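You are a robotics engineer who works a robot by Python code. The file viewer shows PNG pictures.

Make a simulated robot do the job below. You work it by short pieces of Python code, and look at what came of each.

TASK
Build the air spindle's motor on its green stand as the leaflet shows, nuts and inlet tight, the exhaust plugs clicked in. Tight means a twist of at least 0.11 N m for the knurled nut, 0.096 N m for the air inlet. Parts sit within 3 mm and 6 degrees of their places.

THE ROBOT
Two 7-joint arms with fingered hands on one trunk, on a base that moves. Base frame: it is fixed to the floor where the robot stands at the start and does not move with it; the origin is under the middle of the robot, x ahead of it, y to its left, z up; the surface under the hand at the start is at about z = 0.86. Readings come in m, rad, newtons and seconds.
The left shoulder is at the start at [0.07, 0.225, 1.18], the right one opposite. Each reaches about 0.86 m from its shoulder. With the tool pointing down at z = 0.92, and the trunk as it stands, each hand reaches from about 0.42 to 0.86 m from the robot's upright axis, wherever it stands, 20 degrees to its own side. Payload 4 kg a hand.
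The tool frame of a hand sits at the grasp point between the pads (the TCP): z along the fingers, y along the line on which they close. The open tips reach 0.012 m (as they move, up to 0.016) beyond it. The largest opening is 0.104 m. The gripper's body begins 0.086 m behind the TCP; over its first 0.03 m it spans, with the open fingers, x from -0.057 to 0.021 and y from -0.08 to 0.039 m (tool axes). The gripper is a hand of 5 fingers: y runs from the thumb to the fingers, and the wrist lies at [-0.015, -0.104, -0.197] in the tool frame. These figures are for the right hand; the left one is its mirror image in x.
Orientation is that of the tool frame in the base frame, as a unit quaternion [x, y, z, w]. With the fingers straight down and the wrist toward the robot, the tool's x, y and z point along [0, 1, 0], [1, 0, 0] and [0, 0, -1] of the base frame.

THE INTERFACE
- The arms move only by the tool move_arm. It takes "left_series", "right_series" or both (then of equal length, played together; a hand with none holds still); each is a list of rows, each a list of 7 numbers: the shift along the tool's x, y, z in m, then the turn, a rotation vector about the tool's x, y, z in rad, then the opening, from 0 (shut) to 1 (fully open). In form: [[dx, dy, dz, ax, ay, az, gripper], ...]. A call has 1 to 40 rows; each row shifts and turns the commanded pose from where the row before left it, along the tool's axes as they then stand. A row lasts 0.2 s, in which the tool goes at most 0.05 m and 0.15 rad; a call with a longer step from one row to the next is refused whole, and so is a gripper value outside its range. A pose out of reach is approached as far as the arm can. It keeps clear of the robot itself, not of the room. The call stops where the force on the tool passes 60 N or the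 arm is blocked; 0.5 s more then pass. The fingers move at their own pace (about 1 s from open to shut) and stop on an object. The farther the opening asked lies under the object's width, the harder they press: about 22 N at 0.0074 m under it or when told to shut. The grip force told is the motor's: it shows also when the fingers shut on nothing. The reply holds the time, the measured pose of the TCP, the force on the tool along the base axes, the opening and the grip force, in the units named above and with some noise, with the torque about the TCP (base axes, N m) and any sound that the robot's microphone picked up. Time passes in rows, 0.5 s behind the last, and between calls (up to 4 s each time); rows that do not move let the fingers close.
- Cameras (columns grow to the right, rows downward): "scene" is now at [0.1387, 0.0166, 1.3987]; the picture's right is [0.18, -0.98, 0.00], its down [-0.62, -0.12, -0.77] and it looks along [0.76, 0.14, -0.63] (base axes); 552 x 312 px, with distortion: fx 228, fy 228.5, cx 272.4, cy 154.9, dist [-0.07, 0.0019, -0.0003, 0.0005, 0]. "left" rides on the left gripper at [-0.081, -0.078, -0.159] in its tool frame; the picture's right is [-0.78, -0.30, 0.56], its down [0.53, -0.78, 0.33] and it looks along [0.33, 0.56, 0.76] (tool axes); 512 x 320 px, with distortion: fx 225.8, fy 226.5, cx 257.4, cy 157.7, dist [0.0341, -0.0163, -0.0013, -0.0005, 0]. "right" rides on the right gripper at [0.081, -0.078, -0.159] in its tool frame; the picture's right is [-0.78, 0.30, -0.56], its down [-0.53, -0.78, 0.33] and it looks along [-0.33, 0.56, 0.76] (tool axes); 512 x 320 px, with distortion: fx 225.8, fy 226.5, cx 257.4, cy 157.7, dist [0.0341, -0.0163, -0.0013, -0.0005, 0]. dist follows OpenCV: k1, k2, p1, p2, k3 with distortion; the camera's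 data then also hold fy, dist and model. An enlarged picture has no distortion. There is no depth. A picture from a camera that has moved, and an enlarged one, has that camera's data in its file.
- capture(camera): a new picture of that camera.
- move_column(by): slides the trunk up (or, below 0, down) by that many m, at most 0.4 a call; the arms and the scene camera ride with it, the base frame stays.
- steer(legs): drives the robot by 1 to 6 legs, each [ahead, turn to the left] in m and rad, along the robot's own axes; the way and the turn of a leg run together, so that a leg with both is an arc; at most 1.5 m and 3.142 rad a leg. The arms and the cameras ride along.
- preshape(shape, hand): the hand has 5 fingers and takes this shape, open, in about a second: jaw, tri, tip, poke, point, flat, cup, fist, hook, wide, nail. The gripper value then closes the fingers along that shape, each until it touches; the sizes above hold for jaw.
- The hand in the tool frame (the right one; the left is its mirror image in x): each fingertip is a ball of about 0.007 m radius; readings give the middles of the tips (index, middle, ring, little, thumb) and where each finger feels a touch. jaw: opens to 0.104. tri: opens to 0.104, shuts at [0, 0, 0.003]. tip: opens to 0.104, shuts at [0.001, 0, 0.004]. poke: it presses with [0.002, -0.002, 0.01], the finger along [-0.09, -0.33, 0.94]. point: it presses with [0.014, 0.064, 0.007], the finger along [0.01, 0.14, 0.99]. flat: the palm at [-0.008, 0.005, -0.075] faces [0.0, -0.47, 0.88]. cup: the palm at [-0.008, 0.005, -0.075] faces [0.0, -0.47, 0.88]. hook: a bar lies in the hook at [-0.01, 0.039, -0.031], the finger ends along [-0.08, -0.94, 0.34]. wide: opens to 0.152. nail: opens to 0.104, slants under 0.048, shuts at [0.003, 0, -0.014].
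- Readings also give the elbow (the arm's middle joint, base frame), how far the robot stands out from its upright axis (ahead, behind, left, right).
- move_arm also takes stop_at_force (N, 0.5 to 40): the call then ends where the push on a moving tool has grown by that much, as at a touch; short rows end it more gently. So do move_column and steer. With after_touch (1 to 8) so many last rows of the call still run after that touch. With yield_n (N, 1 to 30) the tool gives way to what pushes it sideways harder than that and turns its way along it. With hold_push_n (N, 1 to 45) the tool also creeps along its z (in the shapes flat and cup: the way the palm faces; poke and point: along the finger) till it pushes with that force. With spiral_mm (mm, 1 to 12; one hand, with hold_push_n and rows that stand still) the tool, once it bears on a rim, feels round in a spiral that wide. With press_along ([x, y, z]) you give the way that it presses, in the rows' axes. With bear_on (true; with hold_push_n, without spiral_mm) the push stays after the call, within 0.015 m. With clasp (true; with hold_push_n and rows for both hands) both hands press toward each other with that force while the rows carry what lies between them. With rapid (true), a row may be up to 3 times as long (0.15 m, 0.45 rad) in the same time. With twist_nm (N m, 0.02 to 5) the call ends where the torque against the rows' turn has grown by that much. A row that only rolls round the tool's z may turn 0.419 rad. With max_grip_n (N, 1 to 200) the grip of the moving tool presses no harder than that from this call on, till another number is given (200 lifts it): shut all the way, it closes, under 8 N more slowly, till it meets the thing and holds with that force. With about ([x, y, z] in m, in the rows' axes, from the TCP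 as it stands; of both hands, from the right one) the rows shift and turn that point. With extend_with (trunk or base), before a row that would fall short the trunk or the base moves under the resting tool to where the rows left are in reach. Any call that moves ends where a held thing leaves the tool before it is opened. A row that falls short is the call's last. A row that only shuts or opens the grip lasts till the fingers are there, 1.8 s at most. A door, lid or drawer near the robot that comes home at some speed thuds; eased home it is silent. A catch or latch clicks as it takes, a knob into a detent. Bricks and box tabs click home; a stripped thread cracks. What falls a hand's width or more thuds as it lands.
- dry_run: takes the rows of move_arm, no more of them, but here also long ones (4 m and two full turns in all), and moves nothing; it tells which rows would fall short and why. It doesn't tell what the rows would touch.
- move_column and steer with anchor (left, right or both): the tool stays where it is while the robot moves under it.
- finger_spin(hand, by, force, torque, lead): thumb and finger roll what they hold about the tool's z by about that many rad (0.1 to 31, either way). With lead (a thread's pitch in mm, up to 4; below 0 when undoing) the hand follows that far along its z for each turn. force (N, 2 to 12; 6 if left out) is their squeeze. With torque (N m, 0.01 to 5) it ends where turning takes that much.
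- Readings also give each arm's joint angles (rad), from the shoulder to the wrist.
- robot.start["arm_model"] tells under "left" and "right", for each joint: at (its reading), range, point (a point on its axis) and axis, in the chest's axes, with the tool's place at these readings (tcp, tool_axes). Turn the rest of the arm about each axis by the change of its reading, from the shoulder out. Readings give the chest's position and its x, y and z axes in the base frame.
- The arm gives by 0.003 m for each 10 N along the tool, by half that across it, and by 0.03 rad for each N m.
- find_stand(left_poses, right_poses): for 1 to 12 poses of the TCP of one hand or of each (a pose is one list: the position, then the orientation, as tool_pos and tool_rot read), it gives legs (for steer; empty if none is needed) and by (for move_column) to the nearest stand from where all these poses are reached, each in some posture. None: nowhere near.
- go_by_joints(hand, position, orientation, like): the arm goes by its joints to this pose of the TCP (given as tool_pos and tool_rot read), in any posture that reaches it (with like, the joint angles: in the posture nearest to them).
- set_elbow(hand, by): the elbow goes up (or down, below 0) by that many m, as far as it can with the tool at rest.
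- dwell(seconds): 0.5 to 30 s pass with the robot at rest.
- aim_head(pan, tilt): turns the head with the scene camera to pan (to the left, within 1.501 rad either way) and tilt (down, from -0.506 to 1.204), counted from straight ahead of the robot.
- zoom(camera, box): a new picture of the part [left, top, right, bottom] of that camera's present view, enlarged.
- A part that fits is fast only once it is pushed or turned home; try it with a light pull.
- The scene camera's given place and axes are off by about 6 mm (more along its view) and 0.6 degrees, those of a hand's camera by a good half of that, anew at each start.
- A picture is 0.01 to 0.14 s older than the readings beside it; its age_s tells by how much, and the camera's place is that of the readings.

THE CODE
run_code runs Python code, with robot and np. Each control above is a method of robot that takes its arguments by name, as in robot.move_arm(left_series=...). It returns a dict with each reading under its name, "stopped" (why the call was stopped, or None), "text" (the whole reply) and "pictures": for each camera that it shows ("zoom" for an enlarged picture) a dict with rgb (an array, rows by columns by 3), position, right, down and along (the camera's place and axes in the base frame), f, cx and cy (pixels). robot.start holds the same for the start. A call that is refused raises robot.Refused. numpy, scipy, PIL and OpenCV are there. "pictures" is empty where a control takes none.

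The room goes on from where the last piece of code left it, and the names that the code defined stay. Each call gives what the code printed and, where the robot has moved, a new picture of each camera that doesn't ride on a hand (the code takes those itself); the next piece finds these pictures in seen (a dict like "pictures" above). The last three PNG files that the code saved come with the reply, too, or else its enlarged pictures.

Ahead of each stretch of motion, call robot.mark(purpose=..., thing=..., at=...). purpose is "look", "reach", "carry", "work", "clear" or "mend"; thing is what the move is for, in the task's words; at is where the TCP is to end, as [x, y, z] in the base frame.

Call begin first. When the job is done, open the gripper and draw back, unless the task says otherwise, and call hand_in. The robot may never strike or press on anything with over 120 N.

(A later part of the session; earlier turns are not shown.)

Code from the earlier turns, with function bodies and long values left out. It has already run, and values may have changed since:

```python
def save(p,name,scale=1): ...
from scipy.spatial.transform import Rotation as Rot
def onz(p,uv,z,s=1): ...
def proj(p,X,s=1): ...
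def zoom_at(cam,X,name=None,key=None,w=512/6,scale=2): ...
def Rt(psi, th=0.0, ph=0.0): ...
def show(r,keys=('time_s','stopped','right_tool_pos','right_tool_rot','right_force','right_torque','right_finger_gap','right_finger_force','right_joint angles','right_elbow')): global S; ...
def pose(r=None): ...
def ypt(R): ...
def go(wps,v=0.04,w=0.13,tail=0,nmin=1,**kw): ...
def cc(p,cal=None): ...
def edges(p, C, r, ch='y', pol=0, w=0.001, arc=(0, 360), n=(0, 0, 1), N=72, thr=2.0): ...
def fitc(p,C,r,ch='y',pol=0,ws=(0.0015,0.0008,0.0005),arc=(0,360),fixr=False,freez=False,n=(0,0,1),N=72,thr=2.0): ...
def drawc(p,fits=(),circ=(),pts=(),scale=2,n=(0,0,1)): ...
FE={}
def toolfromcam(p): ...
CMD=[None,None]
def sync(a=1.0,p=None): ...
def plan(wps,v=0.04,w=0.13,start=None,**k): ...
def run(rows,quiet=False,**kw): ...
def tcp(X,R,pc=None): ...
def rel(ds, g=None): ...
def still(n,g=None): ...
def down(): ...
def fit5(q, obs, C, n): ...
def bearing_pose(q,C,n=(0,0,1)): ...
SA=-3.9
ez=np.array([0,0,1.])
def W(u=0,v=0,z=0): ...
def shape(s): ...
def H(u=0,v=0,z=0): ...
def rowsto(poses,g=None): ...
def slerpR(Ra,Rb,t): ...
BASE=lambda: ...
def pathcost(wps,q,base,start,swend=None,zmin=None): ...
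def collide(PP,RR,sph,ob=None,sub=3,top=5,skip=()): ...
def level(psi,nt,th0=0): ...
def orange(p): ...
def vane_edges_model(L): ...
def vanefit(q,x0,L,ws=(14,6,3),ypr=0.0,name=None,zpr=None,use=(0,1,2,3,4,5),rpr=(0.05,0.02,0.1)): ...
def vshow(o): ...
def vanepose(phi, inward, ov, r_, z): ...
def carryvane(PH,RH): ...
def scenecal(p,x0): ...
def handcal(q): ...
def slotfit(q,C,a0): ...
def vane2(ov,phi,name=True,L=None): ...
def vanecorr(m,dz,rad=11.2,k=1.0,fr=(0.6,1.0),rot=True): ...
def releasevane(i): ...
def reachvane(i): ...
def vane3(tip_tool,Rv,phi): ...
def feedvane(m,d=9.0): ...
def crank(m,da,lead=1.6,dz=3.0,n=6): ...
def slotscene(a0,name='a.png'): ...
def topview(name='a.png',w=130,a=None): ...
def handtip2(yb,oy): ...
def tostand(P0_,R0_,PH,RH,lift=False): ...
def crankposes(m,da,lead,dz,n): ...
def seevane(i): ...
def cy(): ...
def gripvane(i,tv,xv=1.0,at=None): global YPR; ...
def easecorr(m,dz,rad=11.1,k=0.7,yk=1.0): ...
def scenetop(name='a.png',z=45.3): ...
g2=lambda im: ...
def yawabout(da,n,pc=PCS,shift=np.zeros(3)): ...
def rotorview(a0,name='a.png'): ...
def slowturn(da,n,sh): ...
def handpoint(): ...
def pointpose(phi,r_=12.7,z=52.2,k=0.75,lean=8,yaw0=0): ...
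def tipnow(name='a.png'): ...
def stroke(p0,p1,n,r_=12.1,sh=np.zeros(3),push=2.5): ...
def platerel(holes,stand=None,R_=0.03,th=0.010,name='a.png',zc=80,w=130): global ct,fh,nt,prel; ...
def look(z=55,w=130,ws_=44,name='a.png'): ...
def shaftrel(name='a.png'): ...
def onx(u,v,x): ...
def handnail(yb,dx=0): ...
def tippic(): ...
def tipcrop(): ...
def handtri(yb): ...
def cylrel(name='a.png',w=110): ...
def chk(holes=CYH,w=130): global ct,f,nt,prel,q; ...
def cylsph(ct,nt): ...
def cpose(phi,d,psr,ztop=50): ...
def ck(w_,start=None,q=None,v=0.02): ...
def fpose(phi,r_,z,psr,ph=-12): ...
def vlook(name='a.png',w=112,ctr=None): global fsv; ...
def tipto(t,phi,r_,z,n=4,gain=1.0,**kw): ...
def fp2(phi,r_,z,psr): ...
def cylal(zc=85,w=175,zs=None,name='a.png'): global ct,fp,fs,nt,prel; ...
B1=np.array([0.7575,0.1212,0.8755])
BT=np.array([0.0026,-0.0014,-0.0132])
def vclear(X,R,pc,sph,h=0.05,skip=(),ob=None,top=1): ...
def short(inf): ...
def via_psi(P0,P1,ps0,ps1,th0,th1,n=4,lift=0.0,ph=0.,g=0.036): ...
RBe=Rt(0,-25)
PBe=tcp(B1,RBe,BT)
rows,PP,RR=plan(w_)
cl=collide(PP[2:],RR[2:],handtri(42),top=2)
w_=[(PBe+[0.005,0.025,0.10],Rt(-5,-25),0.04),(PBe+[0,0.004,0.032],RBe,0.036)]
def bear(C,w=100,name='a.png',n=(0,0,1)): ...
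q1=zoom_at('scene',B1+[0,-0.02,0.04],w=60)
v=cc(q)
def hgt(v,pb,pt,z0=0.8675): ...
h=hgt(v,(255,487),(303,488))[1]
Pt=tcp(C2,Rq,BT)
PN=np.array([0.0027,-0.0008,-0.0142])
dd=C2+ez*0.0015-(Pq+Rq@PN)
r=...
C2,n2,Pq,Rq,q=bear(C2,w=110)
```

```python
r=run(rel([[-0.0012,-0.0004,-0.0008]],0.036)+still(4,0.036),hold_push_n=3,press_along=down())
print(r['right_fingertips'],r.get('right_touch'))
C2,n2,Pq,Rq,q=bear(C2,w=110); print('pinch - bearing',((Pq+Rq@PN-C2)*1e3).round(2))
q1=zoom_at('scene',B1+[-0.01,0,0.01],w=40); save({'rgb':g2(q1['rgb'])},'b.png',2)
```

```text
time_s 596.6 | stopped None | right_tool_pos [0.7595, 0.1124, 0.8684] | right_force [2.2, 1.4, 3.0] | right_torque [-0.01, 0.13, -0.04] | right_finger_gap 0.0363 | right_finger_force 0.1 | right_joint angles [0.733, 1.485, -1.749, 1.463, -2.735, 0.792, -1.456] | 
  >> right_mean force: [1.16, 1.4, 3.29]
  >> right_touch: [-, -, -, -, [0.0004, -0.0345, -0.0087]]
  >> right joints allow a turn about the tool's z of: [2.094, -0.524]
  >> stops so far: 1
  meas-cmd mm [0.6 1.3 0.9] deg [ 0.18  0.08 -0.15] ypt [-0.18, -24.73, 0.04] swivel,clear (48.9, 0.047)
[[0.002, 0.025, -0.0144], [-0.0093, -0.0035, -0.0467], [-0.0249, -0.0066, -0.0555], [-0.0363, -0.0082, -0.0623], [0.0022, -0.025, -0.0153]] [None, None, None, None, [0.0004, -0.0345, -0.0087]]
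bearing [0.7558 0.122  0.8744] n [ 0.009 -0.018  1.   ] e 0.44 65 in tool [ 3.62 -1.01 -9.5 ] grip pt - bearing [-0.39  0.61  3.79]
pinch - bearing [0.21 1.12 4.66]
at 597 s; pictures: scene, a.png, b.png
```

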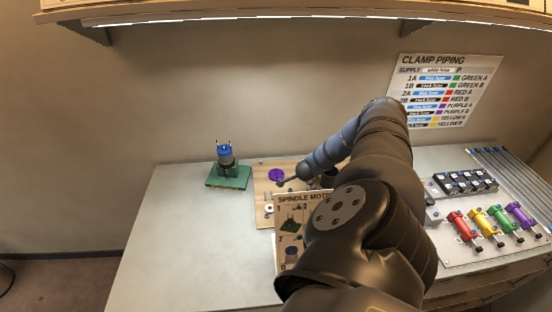

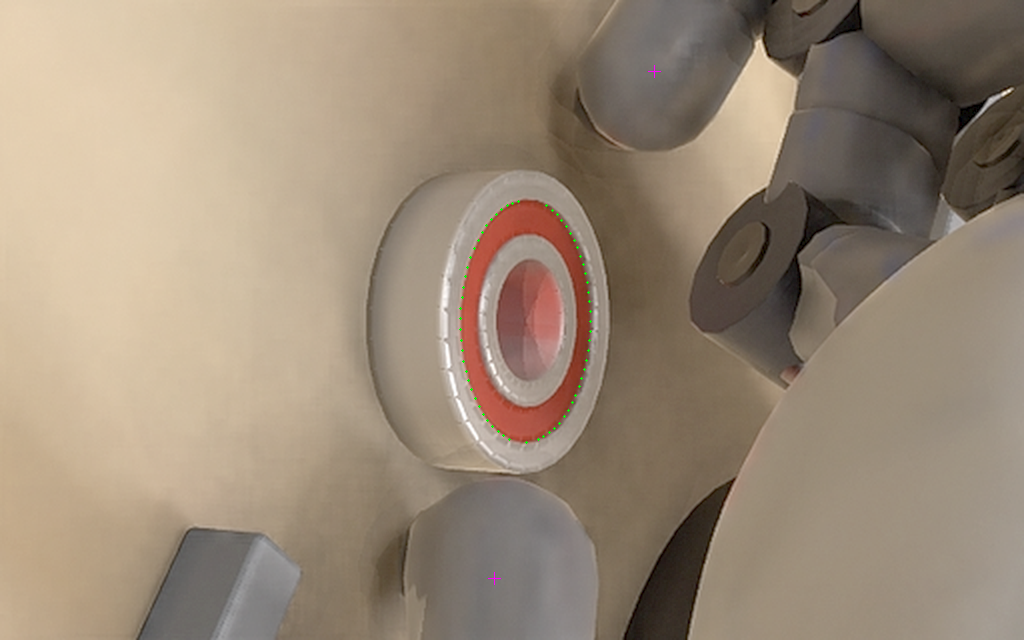

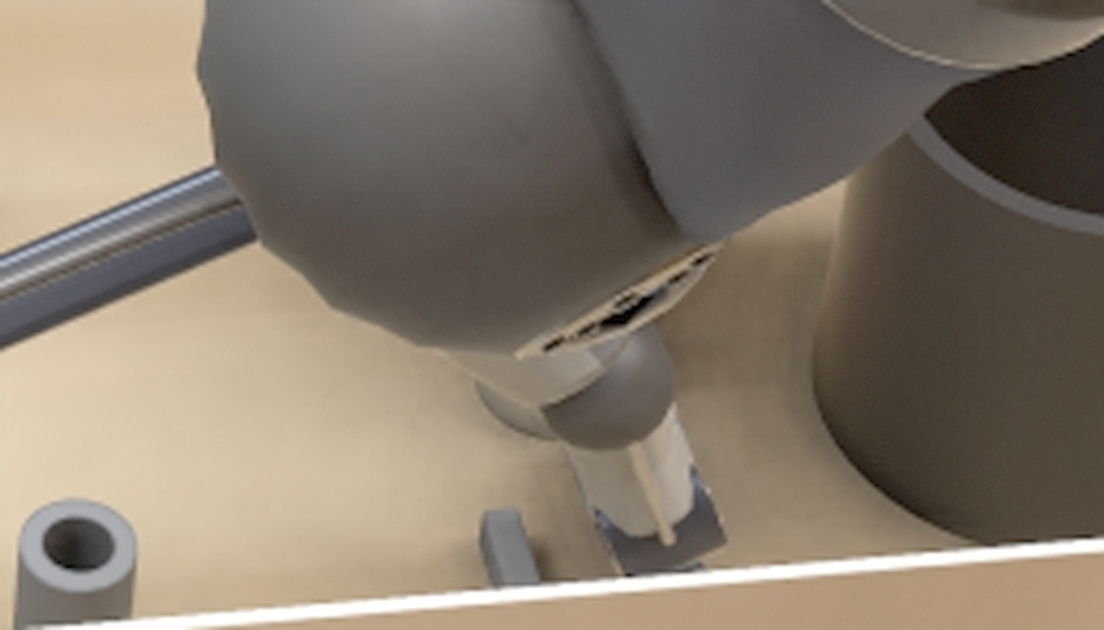

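```python
ps_=yawabout(-6,2,pc=PN,shift=np.array([0.0004,-0.0004,0.0008]))
print(collide([p_[0] for p_ in ps_]+[ps_[-1][0]-ez*0.004],[p_[1] for p_ in ps_]+[ps_[-1][1]],handnail(22),skip=('table',),top=1))
r=run(rowsto(ps_,0.032))
r=run(rel([[0,0,-0.0015],[0,0,-0.001]],0.032)+still(4,0.032),hold_push_n=3,press_along=down())
print(r['right_fingertips'],r.get('right_touch'))
C2,n2,Pq,Rq,q=bear(C2,w=110); print('pinch - bearing',((Pq+Rq@PN-C2)*1e3).round(2))
```

```text
[('sleeve', np.float64(2.8), 1, [-41.0, 8.0, -41.0])]
time_s 597.5 | stopped None | right_tool_pos [0.7579, 0.1116, 0.868] | right_force [0.7, 1.0, 0.4] | right_torque [0.02, 0.04, -0.03] | right_finger_gap 0.0314 | right_finger_force 0.2 | right_joint angles [0.742, 1.466, -1.735, 1.443, -2.649, 0.855, -1.454] | 
  >> right_touch: [-, -, -, -, [-0.0022, -0.0319, -0.0097]]
  >> right joints allow a turn about the tool's z of: [1.745, -0.524]
  >> stops so far: 1
  meas-cmd mm [-0.5  0.9 -1.2] deg [0.15 0.11 0.03] ypt [-5.99, -24.77, 0.09] swivel,clear (47.2, 0.051)
time_s 598.8 | stopped None | right_tool_pos [0.7591, 0.1125, 0.8651] | right_force [0.2, 2.4, 2.3] | right_torque [-0.02, 0.09, -0.06] | right_finger_gap 0.0329 | right_finger_force 0.1 | right_joint angles [0.738, 1.457, -1.735, 1.435, -2.648, 0.853, -1.452] | 
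  >> right_mean force: [0.87, 1.93, 3.26]
  >> right_touch: [-, -, -, -, [-0.0028, -0.0311, -0.0112]]
  >> right joints allow a turn about the tool's z of: [1.745, -0.524]
  >> stops so far: 1
  meas-cmd mm [ 0.7  1.8 -1.6] deg [0.15 0.11 0.03] ypt [-5.99, -24.77, 0.09] swivel,clear (47.3, 0.05)
[[0.0021, 0.0224, -0.0146], [-0.0093, -0.0035, -0.0467], [-0.024, -0.0073, -0.0554], [-0.0363, -0.0082, -0.0623], [0.0026, -0.0241, -0.0153]] [None, None, None, None, [-0.0028, -0.0311, -0.0112]]
bearing [0.7572 0.1213 0.8751] n [ 0.009 -0.019  1.   ] e 0.45 65 in tool [  1.97   0.26 -12.74] grip pt - bearing [-1.57  0.93  0.16]
pinch - bearing [-0.92  1.38  1.02]
at 599 s; pictures: scene, a.png
```

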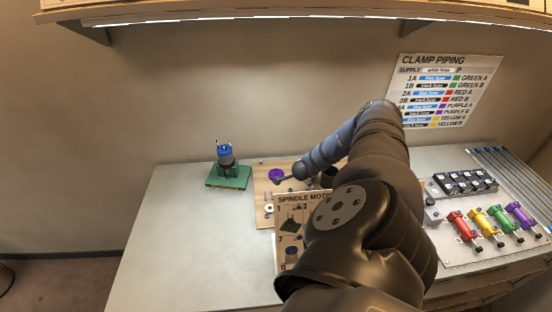

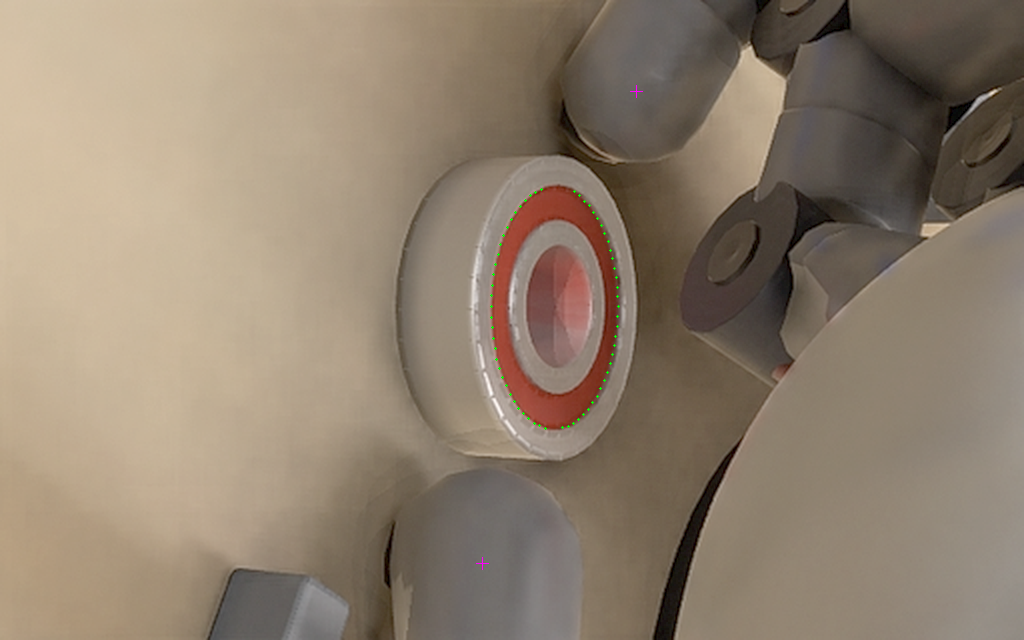

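```python
r=run(still(3,0.0),hold_push_n=3,press_along=down(),max_grip_n=5); print(r['right_fingertips'],r.get('right_touch'))
C2,n2,Pq,Rq,q=bear(C2,w=110)
robot.mark(purpose='carry',thing='bearing',at=[float(x) for x in tcp(H(0,0,63.8),Rt(SA+45,-25),BT)])
r=run(rel([[0,0.0003,0.004],[0,0.001,0.008],[0,0.002,0.008]],0.0)+still(2,0.0)); print(r['right_fingertips'],r.get('right_touch'))
P_,R_=pose(); C2,n2,Pq,Rq,q=bear(P_+R_@(Rq.T@(C2-Pq)),w=110,name='b.png')
```

```text
time_s 600.3 | stopped None | right_tool_pos [0.7582, 0.1114, 0.8652] | right_force [-0.6, -0.1, 2.8] | right_torque [0.02, 0.03, -0.05] | right_finger_gap 0.0207 | right_finger_force 4.6 | right_joint angles [0.737, 1.457, -1.735, 1.435, -2.649, 0.853, -1.45] | 
  >> right_mean force: [0.59, 1.11, 2.92]
  >> right_touch: [[0.0043, 0.0126, -0.012], -, -, -, [0.002, -0.0162, -0.014]]
  >> right joints allow a turn about the tool's z of: [1.745, -0.524]
  >> stops so far: 1
  meas-cmd mm [-0.2  0.7  0.1] deg [ 0.14 -0.05  0.06] ypt [-5.96, -24.76, -0.06] swivel,clear (47.4, 0.049)
[[0.0037, 0.0171, -0.0139], [-0.0093, -0.0034, -0.0521], [-0.0251, -0.0075, -0.0612], [-0.0357, -0.0082, -0.0662], [0.0027, -0.0188, -0.0151]] [[0.0043, 0.0126, -0.012], None, None, None, [0.002, -0.0162, -0.014]]
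bearing [0.7578 0.1201 0.875 ] n [ 0.005 -0.018  1.   ] e 0.48 64 in tool [  3.49   0.2  -12.87] grip pt - bearing [-1.66 -0.5   0.67]
time_s 601.6 | stopped None | right_tool_pos [0.7591, 0.1152, 0.8855] | right_force [-0.3, 0.6, -0.4] | right_torque [-0.02, -0.01, 0.01] | right_finger_gap 0.0196 | right_finger_force 4.9 | right_joint angles [0.761, 1.504, -1.71, 1.496, -2.634, 0.887, -1.494] | 
  >> right_mean force: [-0.2, 0.14, 0.12]
  >> right_touch: [[0.0048, 0.0121, -0.0092], -, -, -, [0.0038, -0.0134, -0.0078]]
  >> right joints allow a turn about the tool's z of: [1.92, -0.524]
  >> stops so far: 1
  meas-cmd mm [0.7 1.2 0.3] deg [ 0.2  -0.11  0.15] ypt [-5.87, -24.7, -0.12] swivel,clear (44.7, 0.056)
[[0.0037, 0.0171, -0.0139], [-0.0091, -0.003, -0.0573], [-0.0257, -0.0048, -0.0637], [-0.0353, -0.0065, -0.0693], [0.0017, -0.0185, -0.015]] [[0.0048, 0.0121, -0.0092], None, None, None, [0.0038, -0.0134, -0.0078]]
bearing [0.763  0.1143 0.8862] n [-0.038  0.057  0.998] e 0.68 39 in tool [-0.87  5.55 -1.28] grip pt - bearing [-6.09  8.81  9.36]
at 602 s; pictures: scene, a.png, b.png
```

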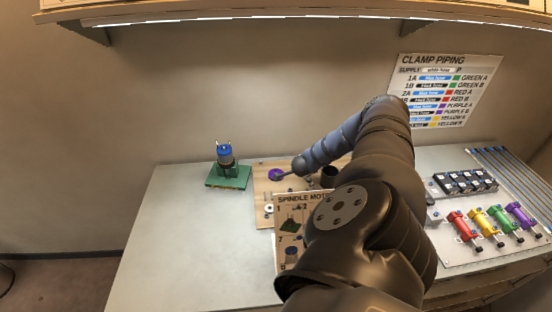

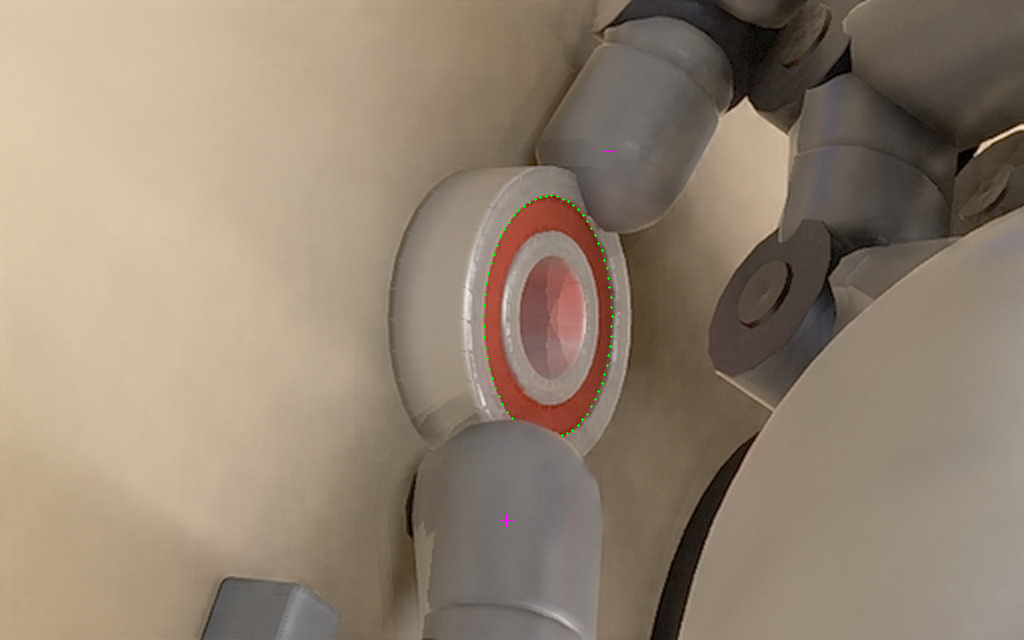

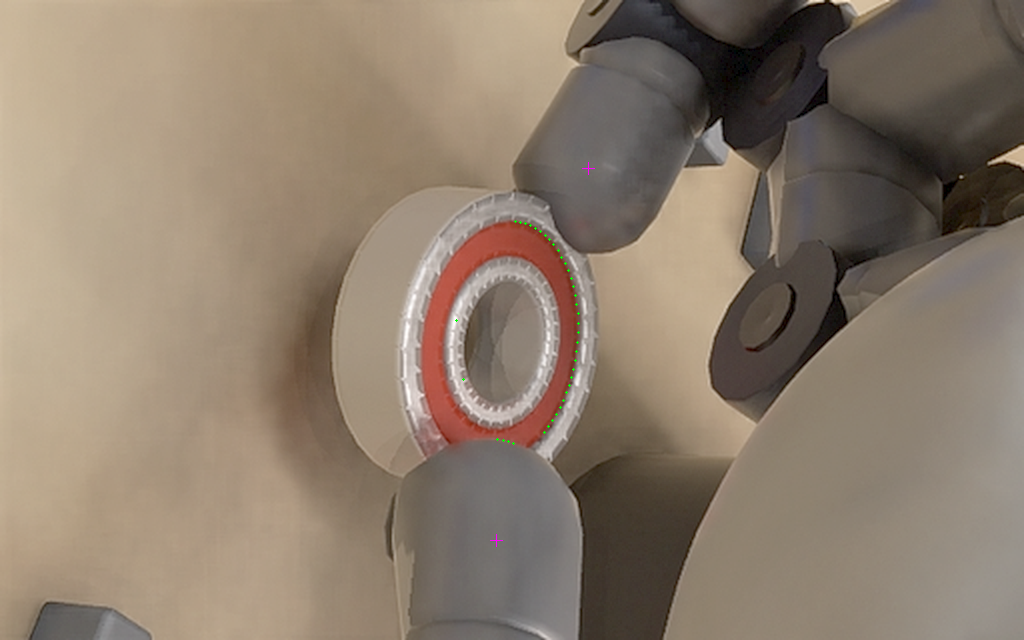

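```python
def bear2(g,n,w=90,name='a.png'):
    P_,R_=pose(); q=zoom_at('right',P_+R_@g,w=w); Pq,Rq=toolfromcam(q); C=Pq+Rq@g; n=Rq@n
    for w_ in(0.0022,0.0012,0.0007,0.0004):
        o=[(edges(q,C,FE['b2']['r'],'r',-1,w_,n=n),0,FE['b2']['r']),(edges(q,C,0.00742,'r',1,w_,n=n),0,0.00742)]
        C,n,e=fit5(q,o,C,n)
    g=Rq.T@(C-Pq); print('bearing',C.round(4),'n',n.round(3),'tilt %.1f e %.2f'%(np.rad2deg(np.arccos(n[2])),e),[len(x[0]) for x in o],'in tool',(g*1e3).round(2),(Rq.T@n).round(3))
    t=S.get('right_touch')
    if t: print(' touch below top (mm), radius',[((round(-(np.array(x)-g)@(Rq.T@n)*1e3,1)),round(np.linalg.norm(np.cross(np.array(x)-g,Rq.T@n))*1e3,1)) for x in t if x])
    save({'rgb':g2(drawc(q,circ=[(C,FE['b2']['r'],n),(C,0.00742,n),(C-n*0.008,0.013,n)]))},name); return g,Rq.T@n,C,n
gb,nb,C,n=bear2(np.array([5.2,-0.3,-9.3])*1e-3,Rq.T@ez)
gb,nb,C,n=bear2(gb,nb)
q1=zoom_at('scene',C,w=30); save({'rgb':g2(q1['rgb'])},'b.png',2)
```

```text
bearing [0.7577 0.1239 0.8925] n [-0.143  0.06   0.988] tilt 8.9 e 0.69 [62, 69] in tool [  4.67  -0.72 -10.79] [-0.373 -0.147 -0.916]
 touch below top (mm), radius [(np.float64(3.4), np.float64(12.5)), (np.float64(0.6), np.float64(13.1))]
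bearing [0.7577 0.1238 0.8924] n [-0.142  0.06   0.988] tilt 8.9 e 0.68 [61, 67] in tool [  4.62  -0.66 -10.7 ] [-0.373 -0.146 -0.916]
 touch below top (mm), radius [(np.float64(3.3), np.float64(12.4)), (np.float64(0.5), np.float64(13.1))]
at 602 s; pictures: a.png, b.png
```

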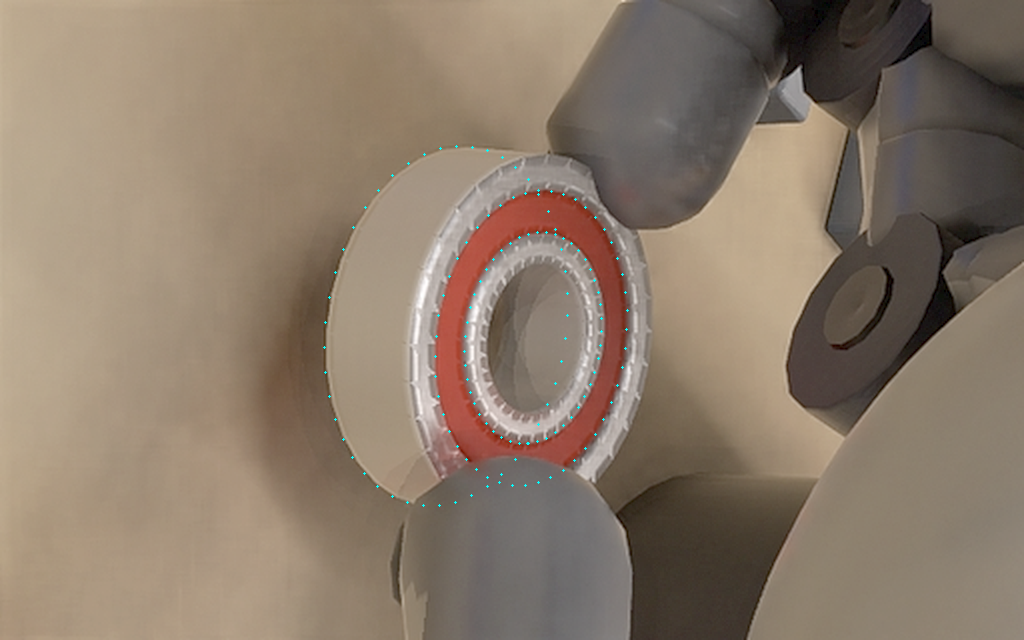

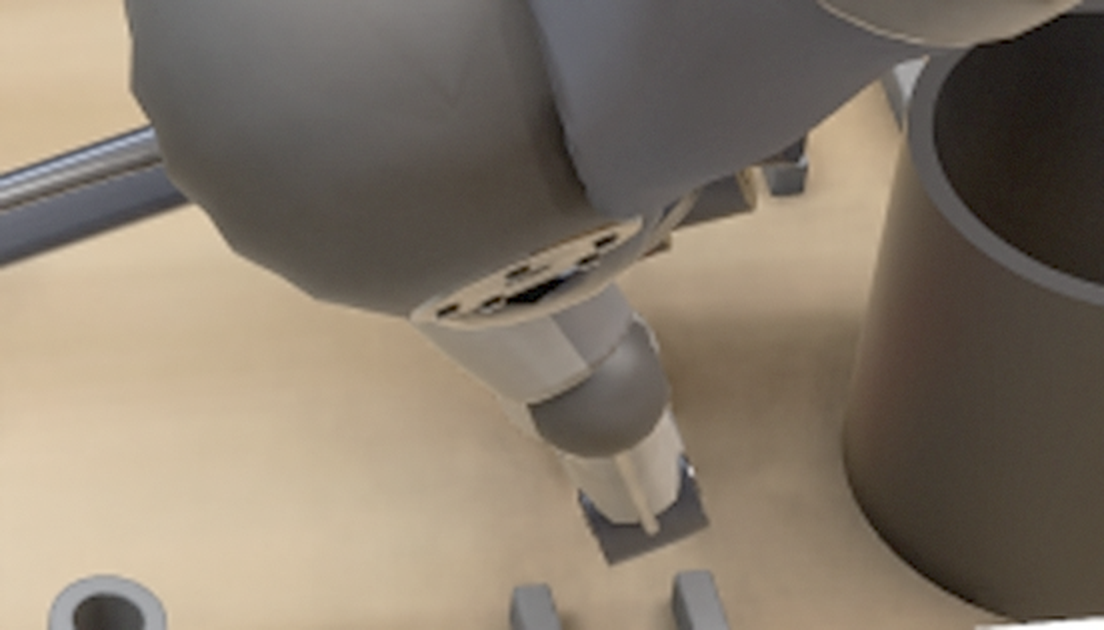

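```python
B2=np.array([0.790,0.160,0.8755])
P0,R0=CMD[0].copy(),CMD[1].copy()
R1=Rot.align_vectors([ez],[0.55*n+0.45*ez])[0].as_matrix()@R0; P1=B2+ez*0.0035-R1@gb+(P0-pose()[0])
robot.mark(purpose='mend',thing='bearing',at=[float(x) for x in P1])
ts=[0.06,0.2,0.4,0.62,0.82,0.95,1.0]
r=run(rowsto([(P0+(P1-P0)*t,slerpR(R0,R1,t)) for t in ts],0.0))
print(r['right_fingertips'],r.get('right_touch'))
r=run(rel([[0,0,-0.0015]]*5,0.0),stop_at_force=2.5)
print(r['right_fingertips'],r.get('right_touch'))
gb,nb,C,n=bear2(gb,nb)
```

```text
time_s 603.3 | stopped None | right_tool_pos [0.7869, 0.1499, 0.87] | right_force [1.2, 0.4, 0.4] | right_torque [-0.01, 0.0, -0.02] | right_finger_gap 0.0195 | right_finger_force 4.9 | right_joint angles [0.805, 1.384, -1.665, 1.304, -2.431, 0.848, -1.724] | 
  >> right_touch: [[0.004, 0.0121, -0.0096], -, -, -, [0.0047, -0.013, -0.0082]]
  >> right joints allow a turn about the tool's z of: [1.396, -0.524]
  >> stops so far: 1
  meas-cmd mm [-1.5 -0.5 -0.7] deg [-0.15 -0.09 -0.11] ypt [-6.09, -23.56, 4.53] swivel,clear (38.9, 0.072)
[[0.0037, 0.0171, -0.0139], [-0.0091, -0.003, -0.0573], [-0.0257, -0.0048, -0.0637], [-0.0353, -0.0065, -0.0693], [0.0029, -0.0182, -0.0154]] [[0.004, 0.0121, -0.0096], None, None, None, [0.0047, -0.013, -0.0082]]
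time_s 604.8 | stopped stopped in row 5 (right hand): the force on the tool changed by as much as was asked; the commanded pose now lies on the row's line, as far along as the tool got | right_tool_pos [0.7887, 0.15, 0.8669] | right_force [-0.8, 0.3, 0.7] | right_torque [0.01, 0.03, 0.0] | right_finger_gap 0.0199 | right_finger_force 5.0 | right_joint angles [0.801, 1.377, -1.665, 1.295, -2.433, 0.843, -1.721] | 
  >> right_touch: [[0.0041, 0.0124, -0.0107], -, -, -, [0.0045, -0.0135, -0.0094]]
  >> right joints allow a turn about the tool's z of: [1.396, -0.524]
  >> stops so far: 1
  >> stopped in row 5 (right hand): the force on the tool changed by as much as was asked; the commanded pose now lies on the row's line, as far along as the tool got
  meas-cmd mm [ 0.3 -0.4  3.7] deg [-0.07 -0.18 -0.1 ] ypt [-6.07, -23.48, 4.46] swivel,clear (39.0, 0.071)
[[0.0037, 0.0171, -0.0139], [-0.0091, -0.003, -0.0573], [-0.0257, -0.0048, -0.0637], [-0.0353, -0.0065, -0.0693], [0.0029, -0.0182, -0.0154]] [[0.0041, 0.0124, -0.0107], None, None, None, [0.0045, -0.0135, -0.0094]]
bearing [0.7888 0.1598 0.8752] n [-0.044  0.033  0.998] tilt 3.2 e 0.72 [37, 72] in tool [  4.83   0.29 -11.22] [-0.372 -0.124 -0.92 ]
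 touch below top (mm), radius [(np.float64(1.7), np.float64(12.0)), (np.float64(-0.2), np.float64(13.9))]
at 605 s; pictures: scene, a.png
```

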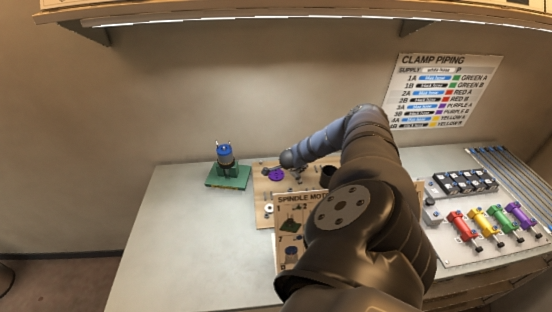

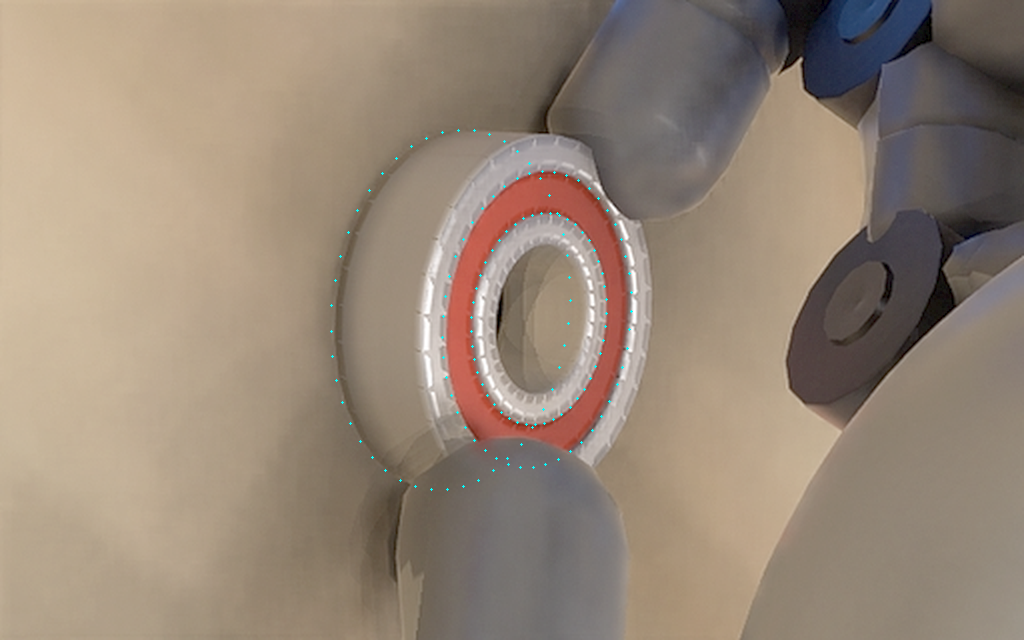

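```python
r=run(still(1,0.036)); sync(0.7)
B2=np.array([C[0],C[1],0.8755]); Rn=Rt(-15,4); P0,R0=CMD[0].copy(),CMD[1].copy(); X0=P0+R0@PN; X1=B2+ez*0.0035
ps_=[(X0+(X1-X0)*t+ez*0.002*np.sin(np.pi*t)-slerpR(R0,Rn,t)@PN,slerpR(R0,Rn,t)) for t in(0.15,0.38,0.62,0.85,1.0)]
print(collide([p_[0] for p_ in ps_],[p_[1] for p_ in ps_],handnail(26),skip=('table',),top=2))
r=run(rowsto(ps_,0.036)+still(1,0.036)); print(r['right_fingertips'],r.get('right_touch'))
C2,n2,Pq,Rq,q=bear(B2,w=110); print('pinch - bearing',((Pq+Rq@PN-C2)*1e3).round(2))
```

```text
time_s 606.3 | stopped None | right_tool_pos [0.7889, 0.15, 0.8665] | right_force [0.8, -0.1, -0.4] | right_torque [0.02, 0.0, -0.02] | right_finger_gap 0.0362 | right_finger_force 0.0 | right_joint angles [0.799, 1.375, -1.665, 1.293, -2.435, 0.843, -1.721] | 
  >> right_mean force: [-0.12, 0.14, 0.33]
  >> right joints allow a turn about the tool's z of: [1.396, -0.524]
  >> stops so far: 1
  meas-cmd mm [ 0.5 -0.4 -0.4] deg [-0.07 -0.18 -0.1 ] ypt [-6.07, -23.48, 4.46] swivel,clear (39.1, 0.07)
[('sleeve', np.float64(27.6), 4, [-15.0, -15.0, -112.0]), ('cup', np.float64(29.2), 1, [3.0, -53.0, -48.0])]
time_s 607.9 | stopped None | right_tool_pos [0.789, 0.1595, 0.8647] | right_force [0.7, -0.4, 0.4] | right_torque [-0.01, -0.03, 0.0] | right_finger_gap 0.0362 | right_finger_force 0.0 | right_joint angles [0.639, 1.494, -1.639, 1.358, -2.728, 0.45, -0.995] | 
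  >> right joints allow a turn about the tool's z of: [1.92, 0.0]
  >> stops so far: 1
  meas-cmd mm [-0.1  1.5  0.1] deg [ 0.16 -0.07  0.05] ypt [-14.95, 4.17, -0.02] swivel,clear (49.3, 0.062)
[[0.0015, 0.0246, -0.0136], [-0.0087, -0.0034, -0.0468], [-0.0245, -0.0072, -0.055], [-0.036, -0.0082, -0.062], [0.0016, -0.0259, -0.0151]] None
bearing [0.7884 0.1603 0.8745] n [ 0.003 -0.007  1.   ] e 0.27 72 in tool [  2.34   1.06 -10.31] grip pt - bearing [-2.36  0.68  2.91]
pinch - bearing [-1.77  0.55  3.92]
at 608 s; pictures: scene, a.png
```

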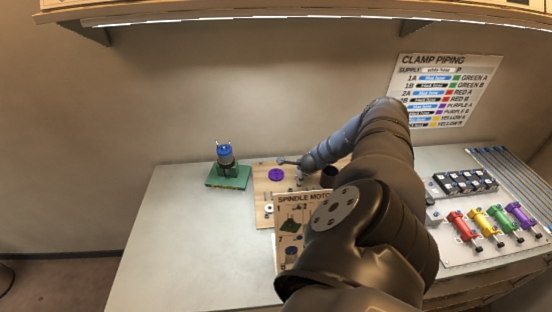

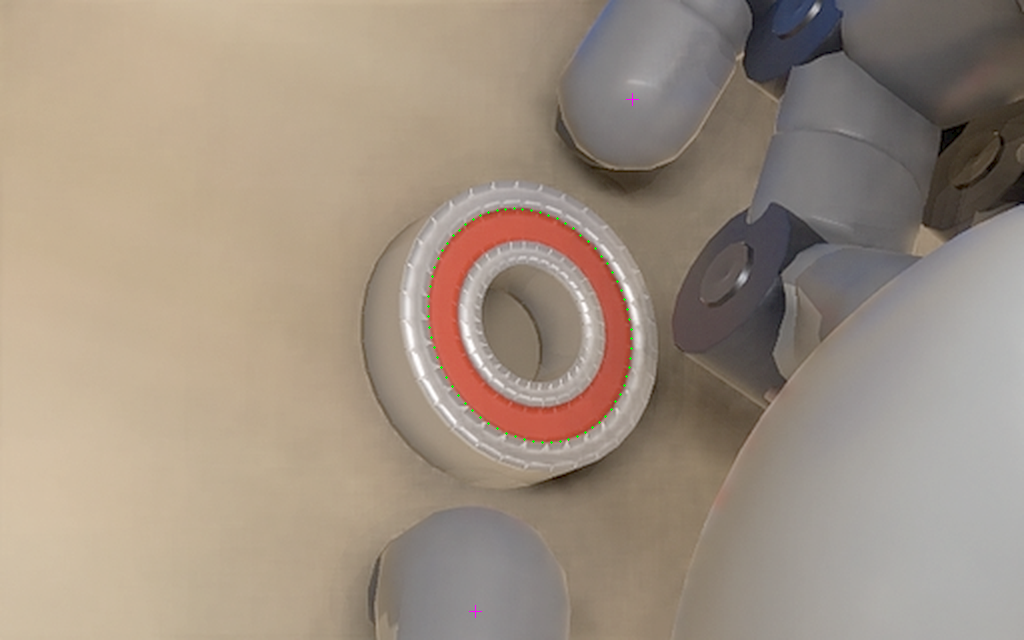

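```python
r=run(rel([[0.001,-0.0003,-0.002],[0,0,-0.001]],0.035)+still(4,0.035),hold_push_n=3,press_along=down()); print(r['right_fingertips'],r.get('right_touch'))
C2,n2,Pq,Rq,q=bear(C2,w=110); print('pinch - bearing',((Pq+Rq@PN-C2)*1e3).round(2))
assert (Pq+Rq@PN-C2)[2]<0.002
r=run(still(3,0.0),hold_push_n=3,press_along=down(),max_grip_n=5); print(r['right_fingertips'],r.get('right_touch'))
gb,nb,C,n=bear2(Rq.T@(C2-Pq),Rq.T@ez)
robot.mark(purpose='carry',thing='bearing',at=[float(x) for x in tcp(H(0,0,63.8),Rt(SA+47,4),BT)])
r=run(rel([[0,0,0.004],[0,0,0.008],[0,0,0.008]],0.0)+still(2,0.0)); print(r['right_fingertips'],r.get('right_touch'))
gb,nb,C,n=bear2(gb,nb,name='b.png')
```

```text
time_s 609.6 | stopped None | right_tool_pos [0.7902, 0.1609, 0.8622] | right_force [1.5, -0.6, 1.3] | right_torque [-0.03, -0.05, 0.02] | right_finger_gap 0.0354 | right_finger_force 0.0 | right_joint angles [0.634, 1.484, -1.637, 1.342, -2.733, 0.447, -0.988] | 
  >> right_mean force: [0.61, -0.06, 3.93]
  >> right_touch: [[0.0048, 0.0223, -0.0065], -, -, -, -]
  >> right joints allow a turn about the tool's z of: [1.745, 0.0]
  >> stops so far: 1
  meas-cmd mm [0.1 3.2 0.6] deg [ 0.16 -0.07  0.05] ypt [-14.95, 4.17, -0.02] swivel,clear (49.4, 0.061)
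[[0.0015, 0.0246, -0.0136], [-0.0087, -0.0034, -0.0468], [-0.0245, -0.0072, -0.055], [-0.036, -0.0082, -0.062], [0.0007, -0.0248, -0.0159]] [[0.0048, 0.0223, -0.0065], None, None, None, None]
bearing [0.7872 0.1601 0.8751] n [ 0.003 -0.006  1.   ] e 0.29 72 in tool [  2.23   0.13 -13.06] grip pt - bearing [-1.38  0.75  0.17]
pinch - bearing [-0.8   0.62  1.17]
time_s 610.9 | stopped None | right_tool_pos [0.7892, 0.158, 0.8617] | right_force [0.4, 0.6, 4.5] | right_torque [-0.01, 0.0, -0.03] | right_finger_gap 0.0221 | right_finger_force 5.1 | right_joint angles [0.632, 1.482, -1.639, 1.34, -2.737, 0.445, -0.984] | 
  >> right_mean force: [0.29, -0.25, 3.37]
  >> right_touch: [[0.0046, 0.014, -0.0116], -, -, -, [0.0012, -0.0165, -0.0132]]
  >> right joints allow a turn about the tool's z of: [1.745, 0.0]
  >> stops so far: 1
  meas-cmd mm [-1.  -2.9 -0.5] deg [0. 0. 0.] ypt [-14.95, 4.17, -0.02] swivel,clear (49.6, 0.06)
[[0.002, 0.0166, -0.0142], [-0.0099, -0.0044, -0.0494], [-0.025, -0.0072, -0.0574], [-0.0362, -0.0084, -0.0643], [0.0026, -0.0201, -0.0149]] [[0.0046, 0.014, -0.0116], None, None, None, [0.0012, -0.0165, -0.0132]]
bearing [0.7872 0.1605 0.8753] n [ 0.007 -0.01   1.   ] tilt 0.7 e 0.38 [72, 72] in tool [  2.71  -0.47 -13.89] [ 0.065  0.005 -0.998]
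 touch below top (mm), radius [(np.float64(2.1), np.float64(14.6)), (np.float64(0.9), np.float64(16.1))]
time_s 612.2 | stopped None | right_tool_pos [0.7888, 0.1585, 0.88] | right_force [0.2, 0.5, -1.0] | right_torque [-0.02, 0.02, 0.0] | right_finger_gap 0.0195 | right_finger_force 5.4 | right_joint angles [0.651, 1.531, -1.623, 1.396, -2.686, 0.464, -1.049] | 
  >> right_mean force: [-0.19, 0.23, -0.14]
  >> right_touch: [[0.0024, 0.0122, -0.0128], -, -, -, [0.0027, -0.013, -0.0136]]
  >> right joints allow a turn about the tool's z of: [1.92, -0.175]
  >> stops so far: 1
  meas-cmd mm [-0.4  0.5 -1.7] deg [0.02 0.16 0.01] ypt [-14.95, 4.15, 0.14] swivel,clear (48.0, 0.067)
[[0.0035, 0.017, -0.0133], [-0.0087, -0.0024, -0.0566], [-0.0254, -0.0063, -0.065], [-0.0369, -0.0056, -0.0692], [0.0027, -0.0178, -0.0152]] [[0.0024, 0.0122, -0.0128], None, None, None, [0.0027, -0.013, -0.0136]]
bearing [0.788  0.1616 0.8925] n [ 0.034 -0.016  0.999] tilt 2.1 e 0.40 [68, 72] in tool [  3.07  -0.   -13.12] [ 0.065  0.031 -0.997]
 touch below top (mm), radius [(np.float64(-0.0), np.float64(12.2)), (np.float64(-0.1), np.float64(13.0))]
at 612 s; pictures: scene, a.png, b.png
```

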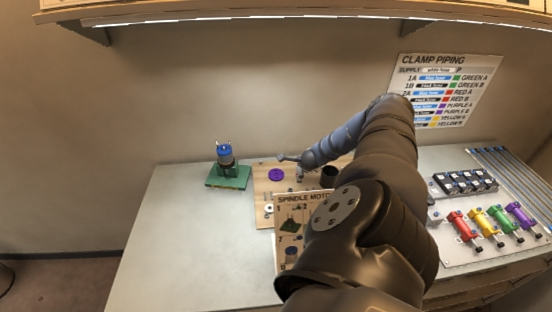

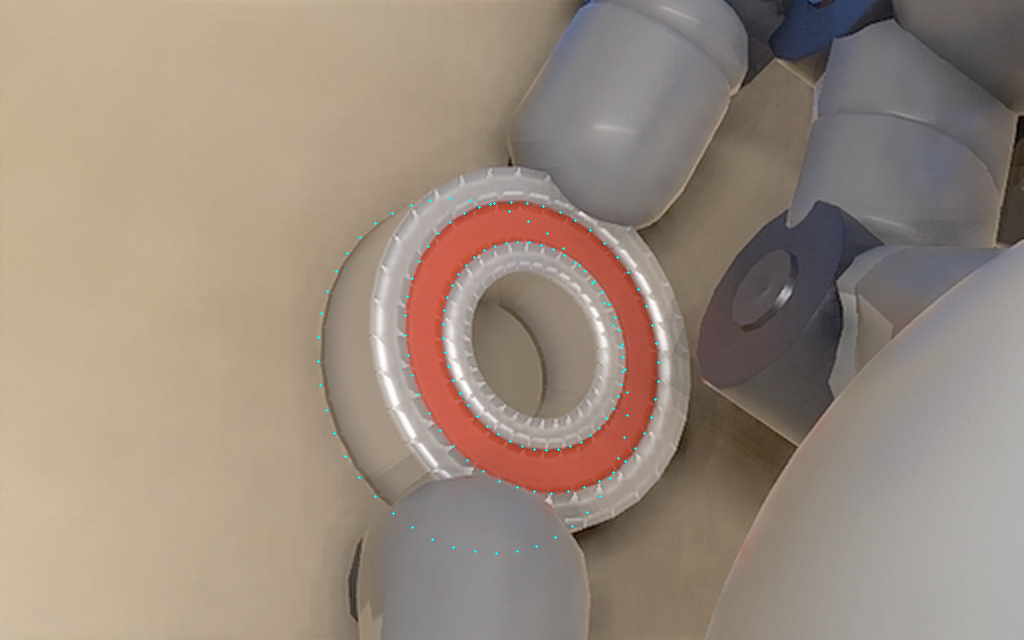

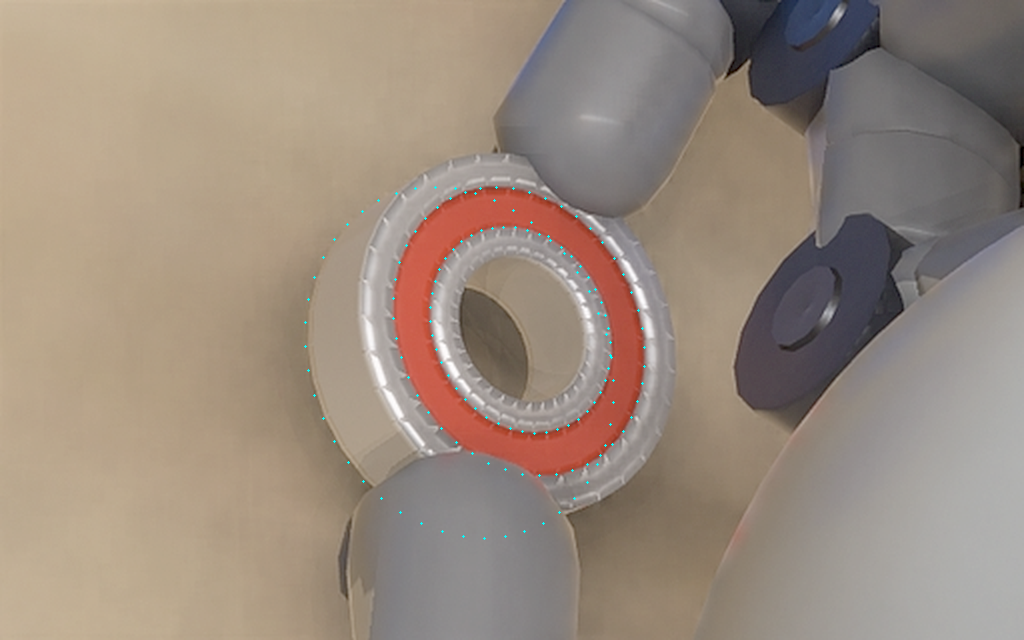

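```python
RS=level(SA+47,nb,4); PS=tcp(H(0,0.6,63.8),RS,gb); print(ypt(RS))
BS=np.array([np.r_[gb-nb*0.004+0.009*np.array([np.cos(a),np.sin(a),0]),0.0045] for a in np.linspace(0,6.28,12)])
best=None
for ph in(0,-5,5):
  for pm in(-12,0,10):
    w_=[(CMD[0]+[0,0.02,0.07],Rt(-15,4,ph/2),0.),(np.r_[0.815,0.32,1.05],Rt(pm,4,ph),0.),(PS+W(-3,-35,58),Rt(24,4,0),0.),(PS+ez*0.045,RS,0.),(PS+ez*0.02,RS,0.)]
    c_,inf=pathcost(w_,np.array(S['right_joint angles']),BASE(),(CMD[0].copy(),CMD[1].copy()))
    if best is None or c_<best[0]: best=(c_,inf,w_,ph,pm)
c_,inf,w_,ph,pm=best; print(ph,pm,short(inf))
rows,PP,RR=plan(w_,0.028,0.1); cl=collide(PP,RR,np.vstack([BS,handnail(18)]),top=3,skip=('table',)); print(cl)
assert inf['mg']>0.05 and cl[0][1]>3 and inf['elb']<0
r=go(w_,v=0.028,w=0.1,tail=1); print(r['right_fingertips'],r.get('right_touch'))
gb,nb,C,n=bear2(gb,nb,w=110)
q,ps=look(z=70,w=120,ws_=36,name='b.png')
```

```text
(np.float64(29.44), np.float64(3.74), np.float64(-1.79))
5 10 {'n': 12.0, 'mg': 0.26, 'elb': -0.043, 'clr': 0.077, 'err': 0.0, 'wall': 0.039, 'sw': 2.0, 'q': array([ 0.95,  1.26, -1.14,  1.29, -1.97,  0.72, -2.61])}
[('rodL', np.float64(6.8), 16, [3.0, 18.0, -15.0]), ('rodR', np.float64(7.3), 16, [3.0, -18.0, -15.0]), ('housing', np.float64(19.4), 16, [-6.0, -3.0, -9.0])]
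time_s 615.9 | stopped None | right_tool_pos [0.8536, 0.443, 1.0314] | right_force [0.1, -0.1, 0.7] | right_torque [-0.01, -0.02, -0.01] | right_finger_gap 0.0199 | right_finger_force 5.2 | right_joint angles [0.972, 1.253, -1.169, 1.29, -1.976, 0.716, -2.601] | 
  >> right_touch: [[0.0017, 0.0124, -0.012], -, -, -, [0.0024, -0.0128, -0.015]]
  >> right joints allow a turn about the tool's z of: [1.92, -0.175]
  >> stops so far: 1
  meas-cmd mm [ 1.4  0.1 -3.1] deg [ 0.03 -0.2  -0.08] ypt [29.37, 3.67, -1.97] swivel,clear (2.1, 0.113)
[[0.0031, 0.0168, -0.0143], [-0.0087, -0.0024, -0.0566], [-0.0253, -0.0054, -0.0641], [-0.0369, -0.0056, -0.0692], [0.0027, -0.0178, -0.0152]] [[0.0017, 0.0124, -0.012], None, None, None, [0.0024, -0.0128, -0.015]]
bearing [0.8483 0.4451 1.0448] n [-0.019 -0.002  1.   ] tilt 1.1 e 0.33 [68, 72] in tool [  3.14  -0.04 -13.16] [ 0.071  0.015 -0.997]
 touch below top (mm), radius [(np.float64(1.1), np.float64(12.5)), (np.float64(-1.6), np.float64(12.8))]
at 616 s; pictures: scene, a.png, b.png
```

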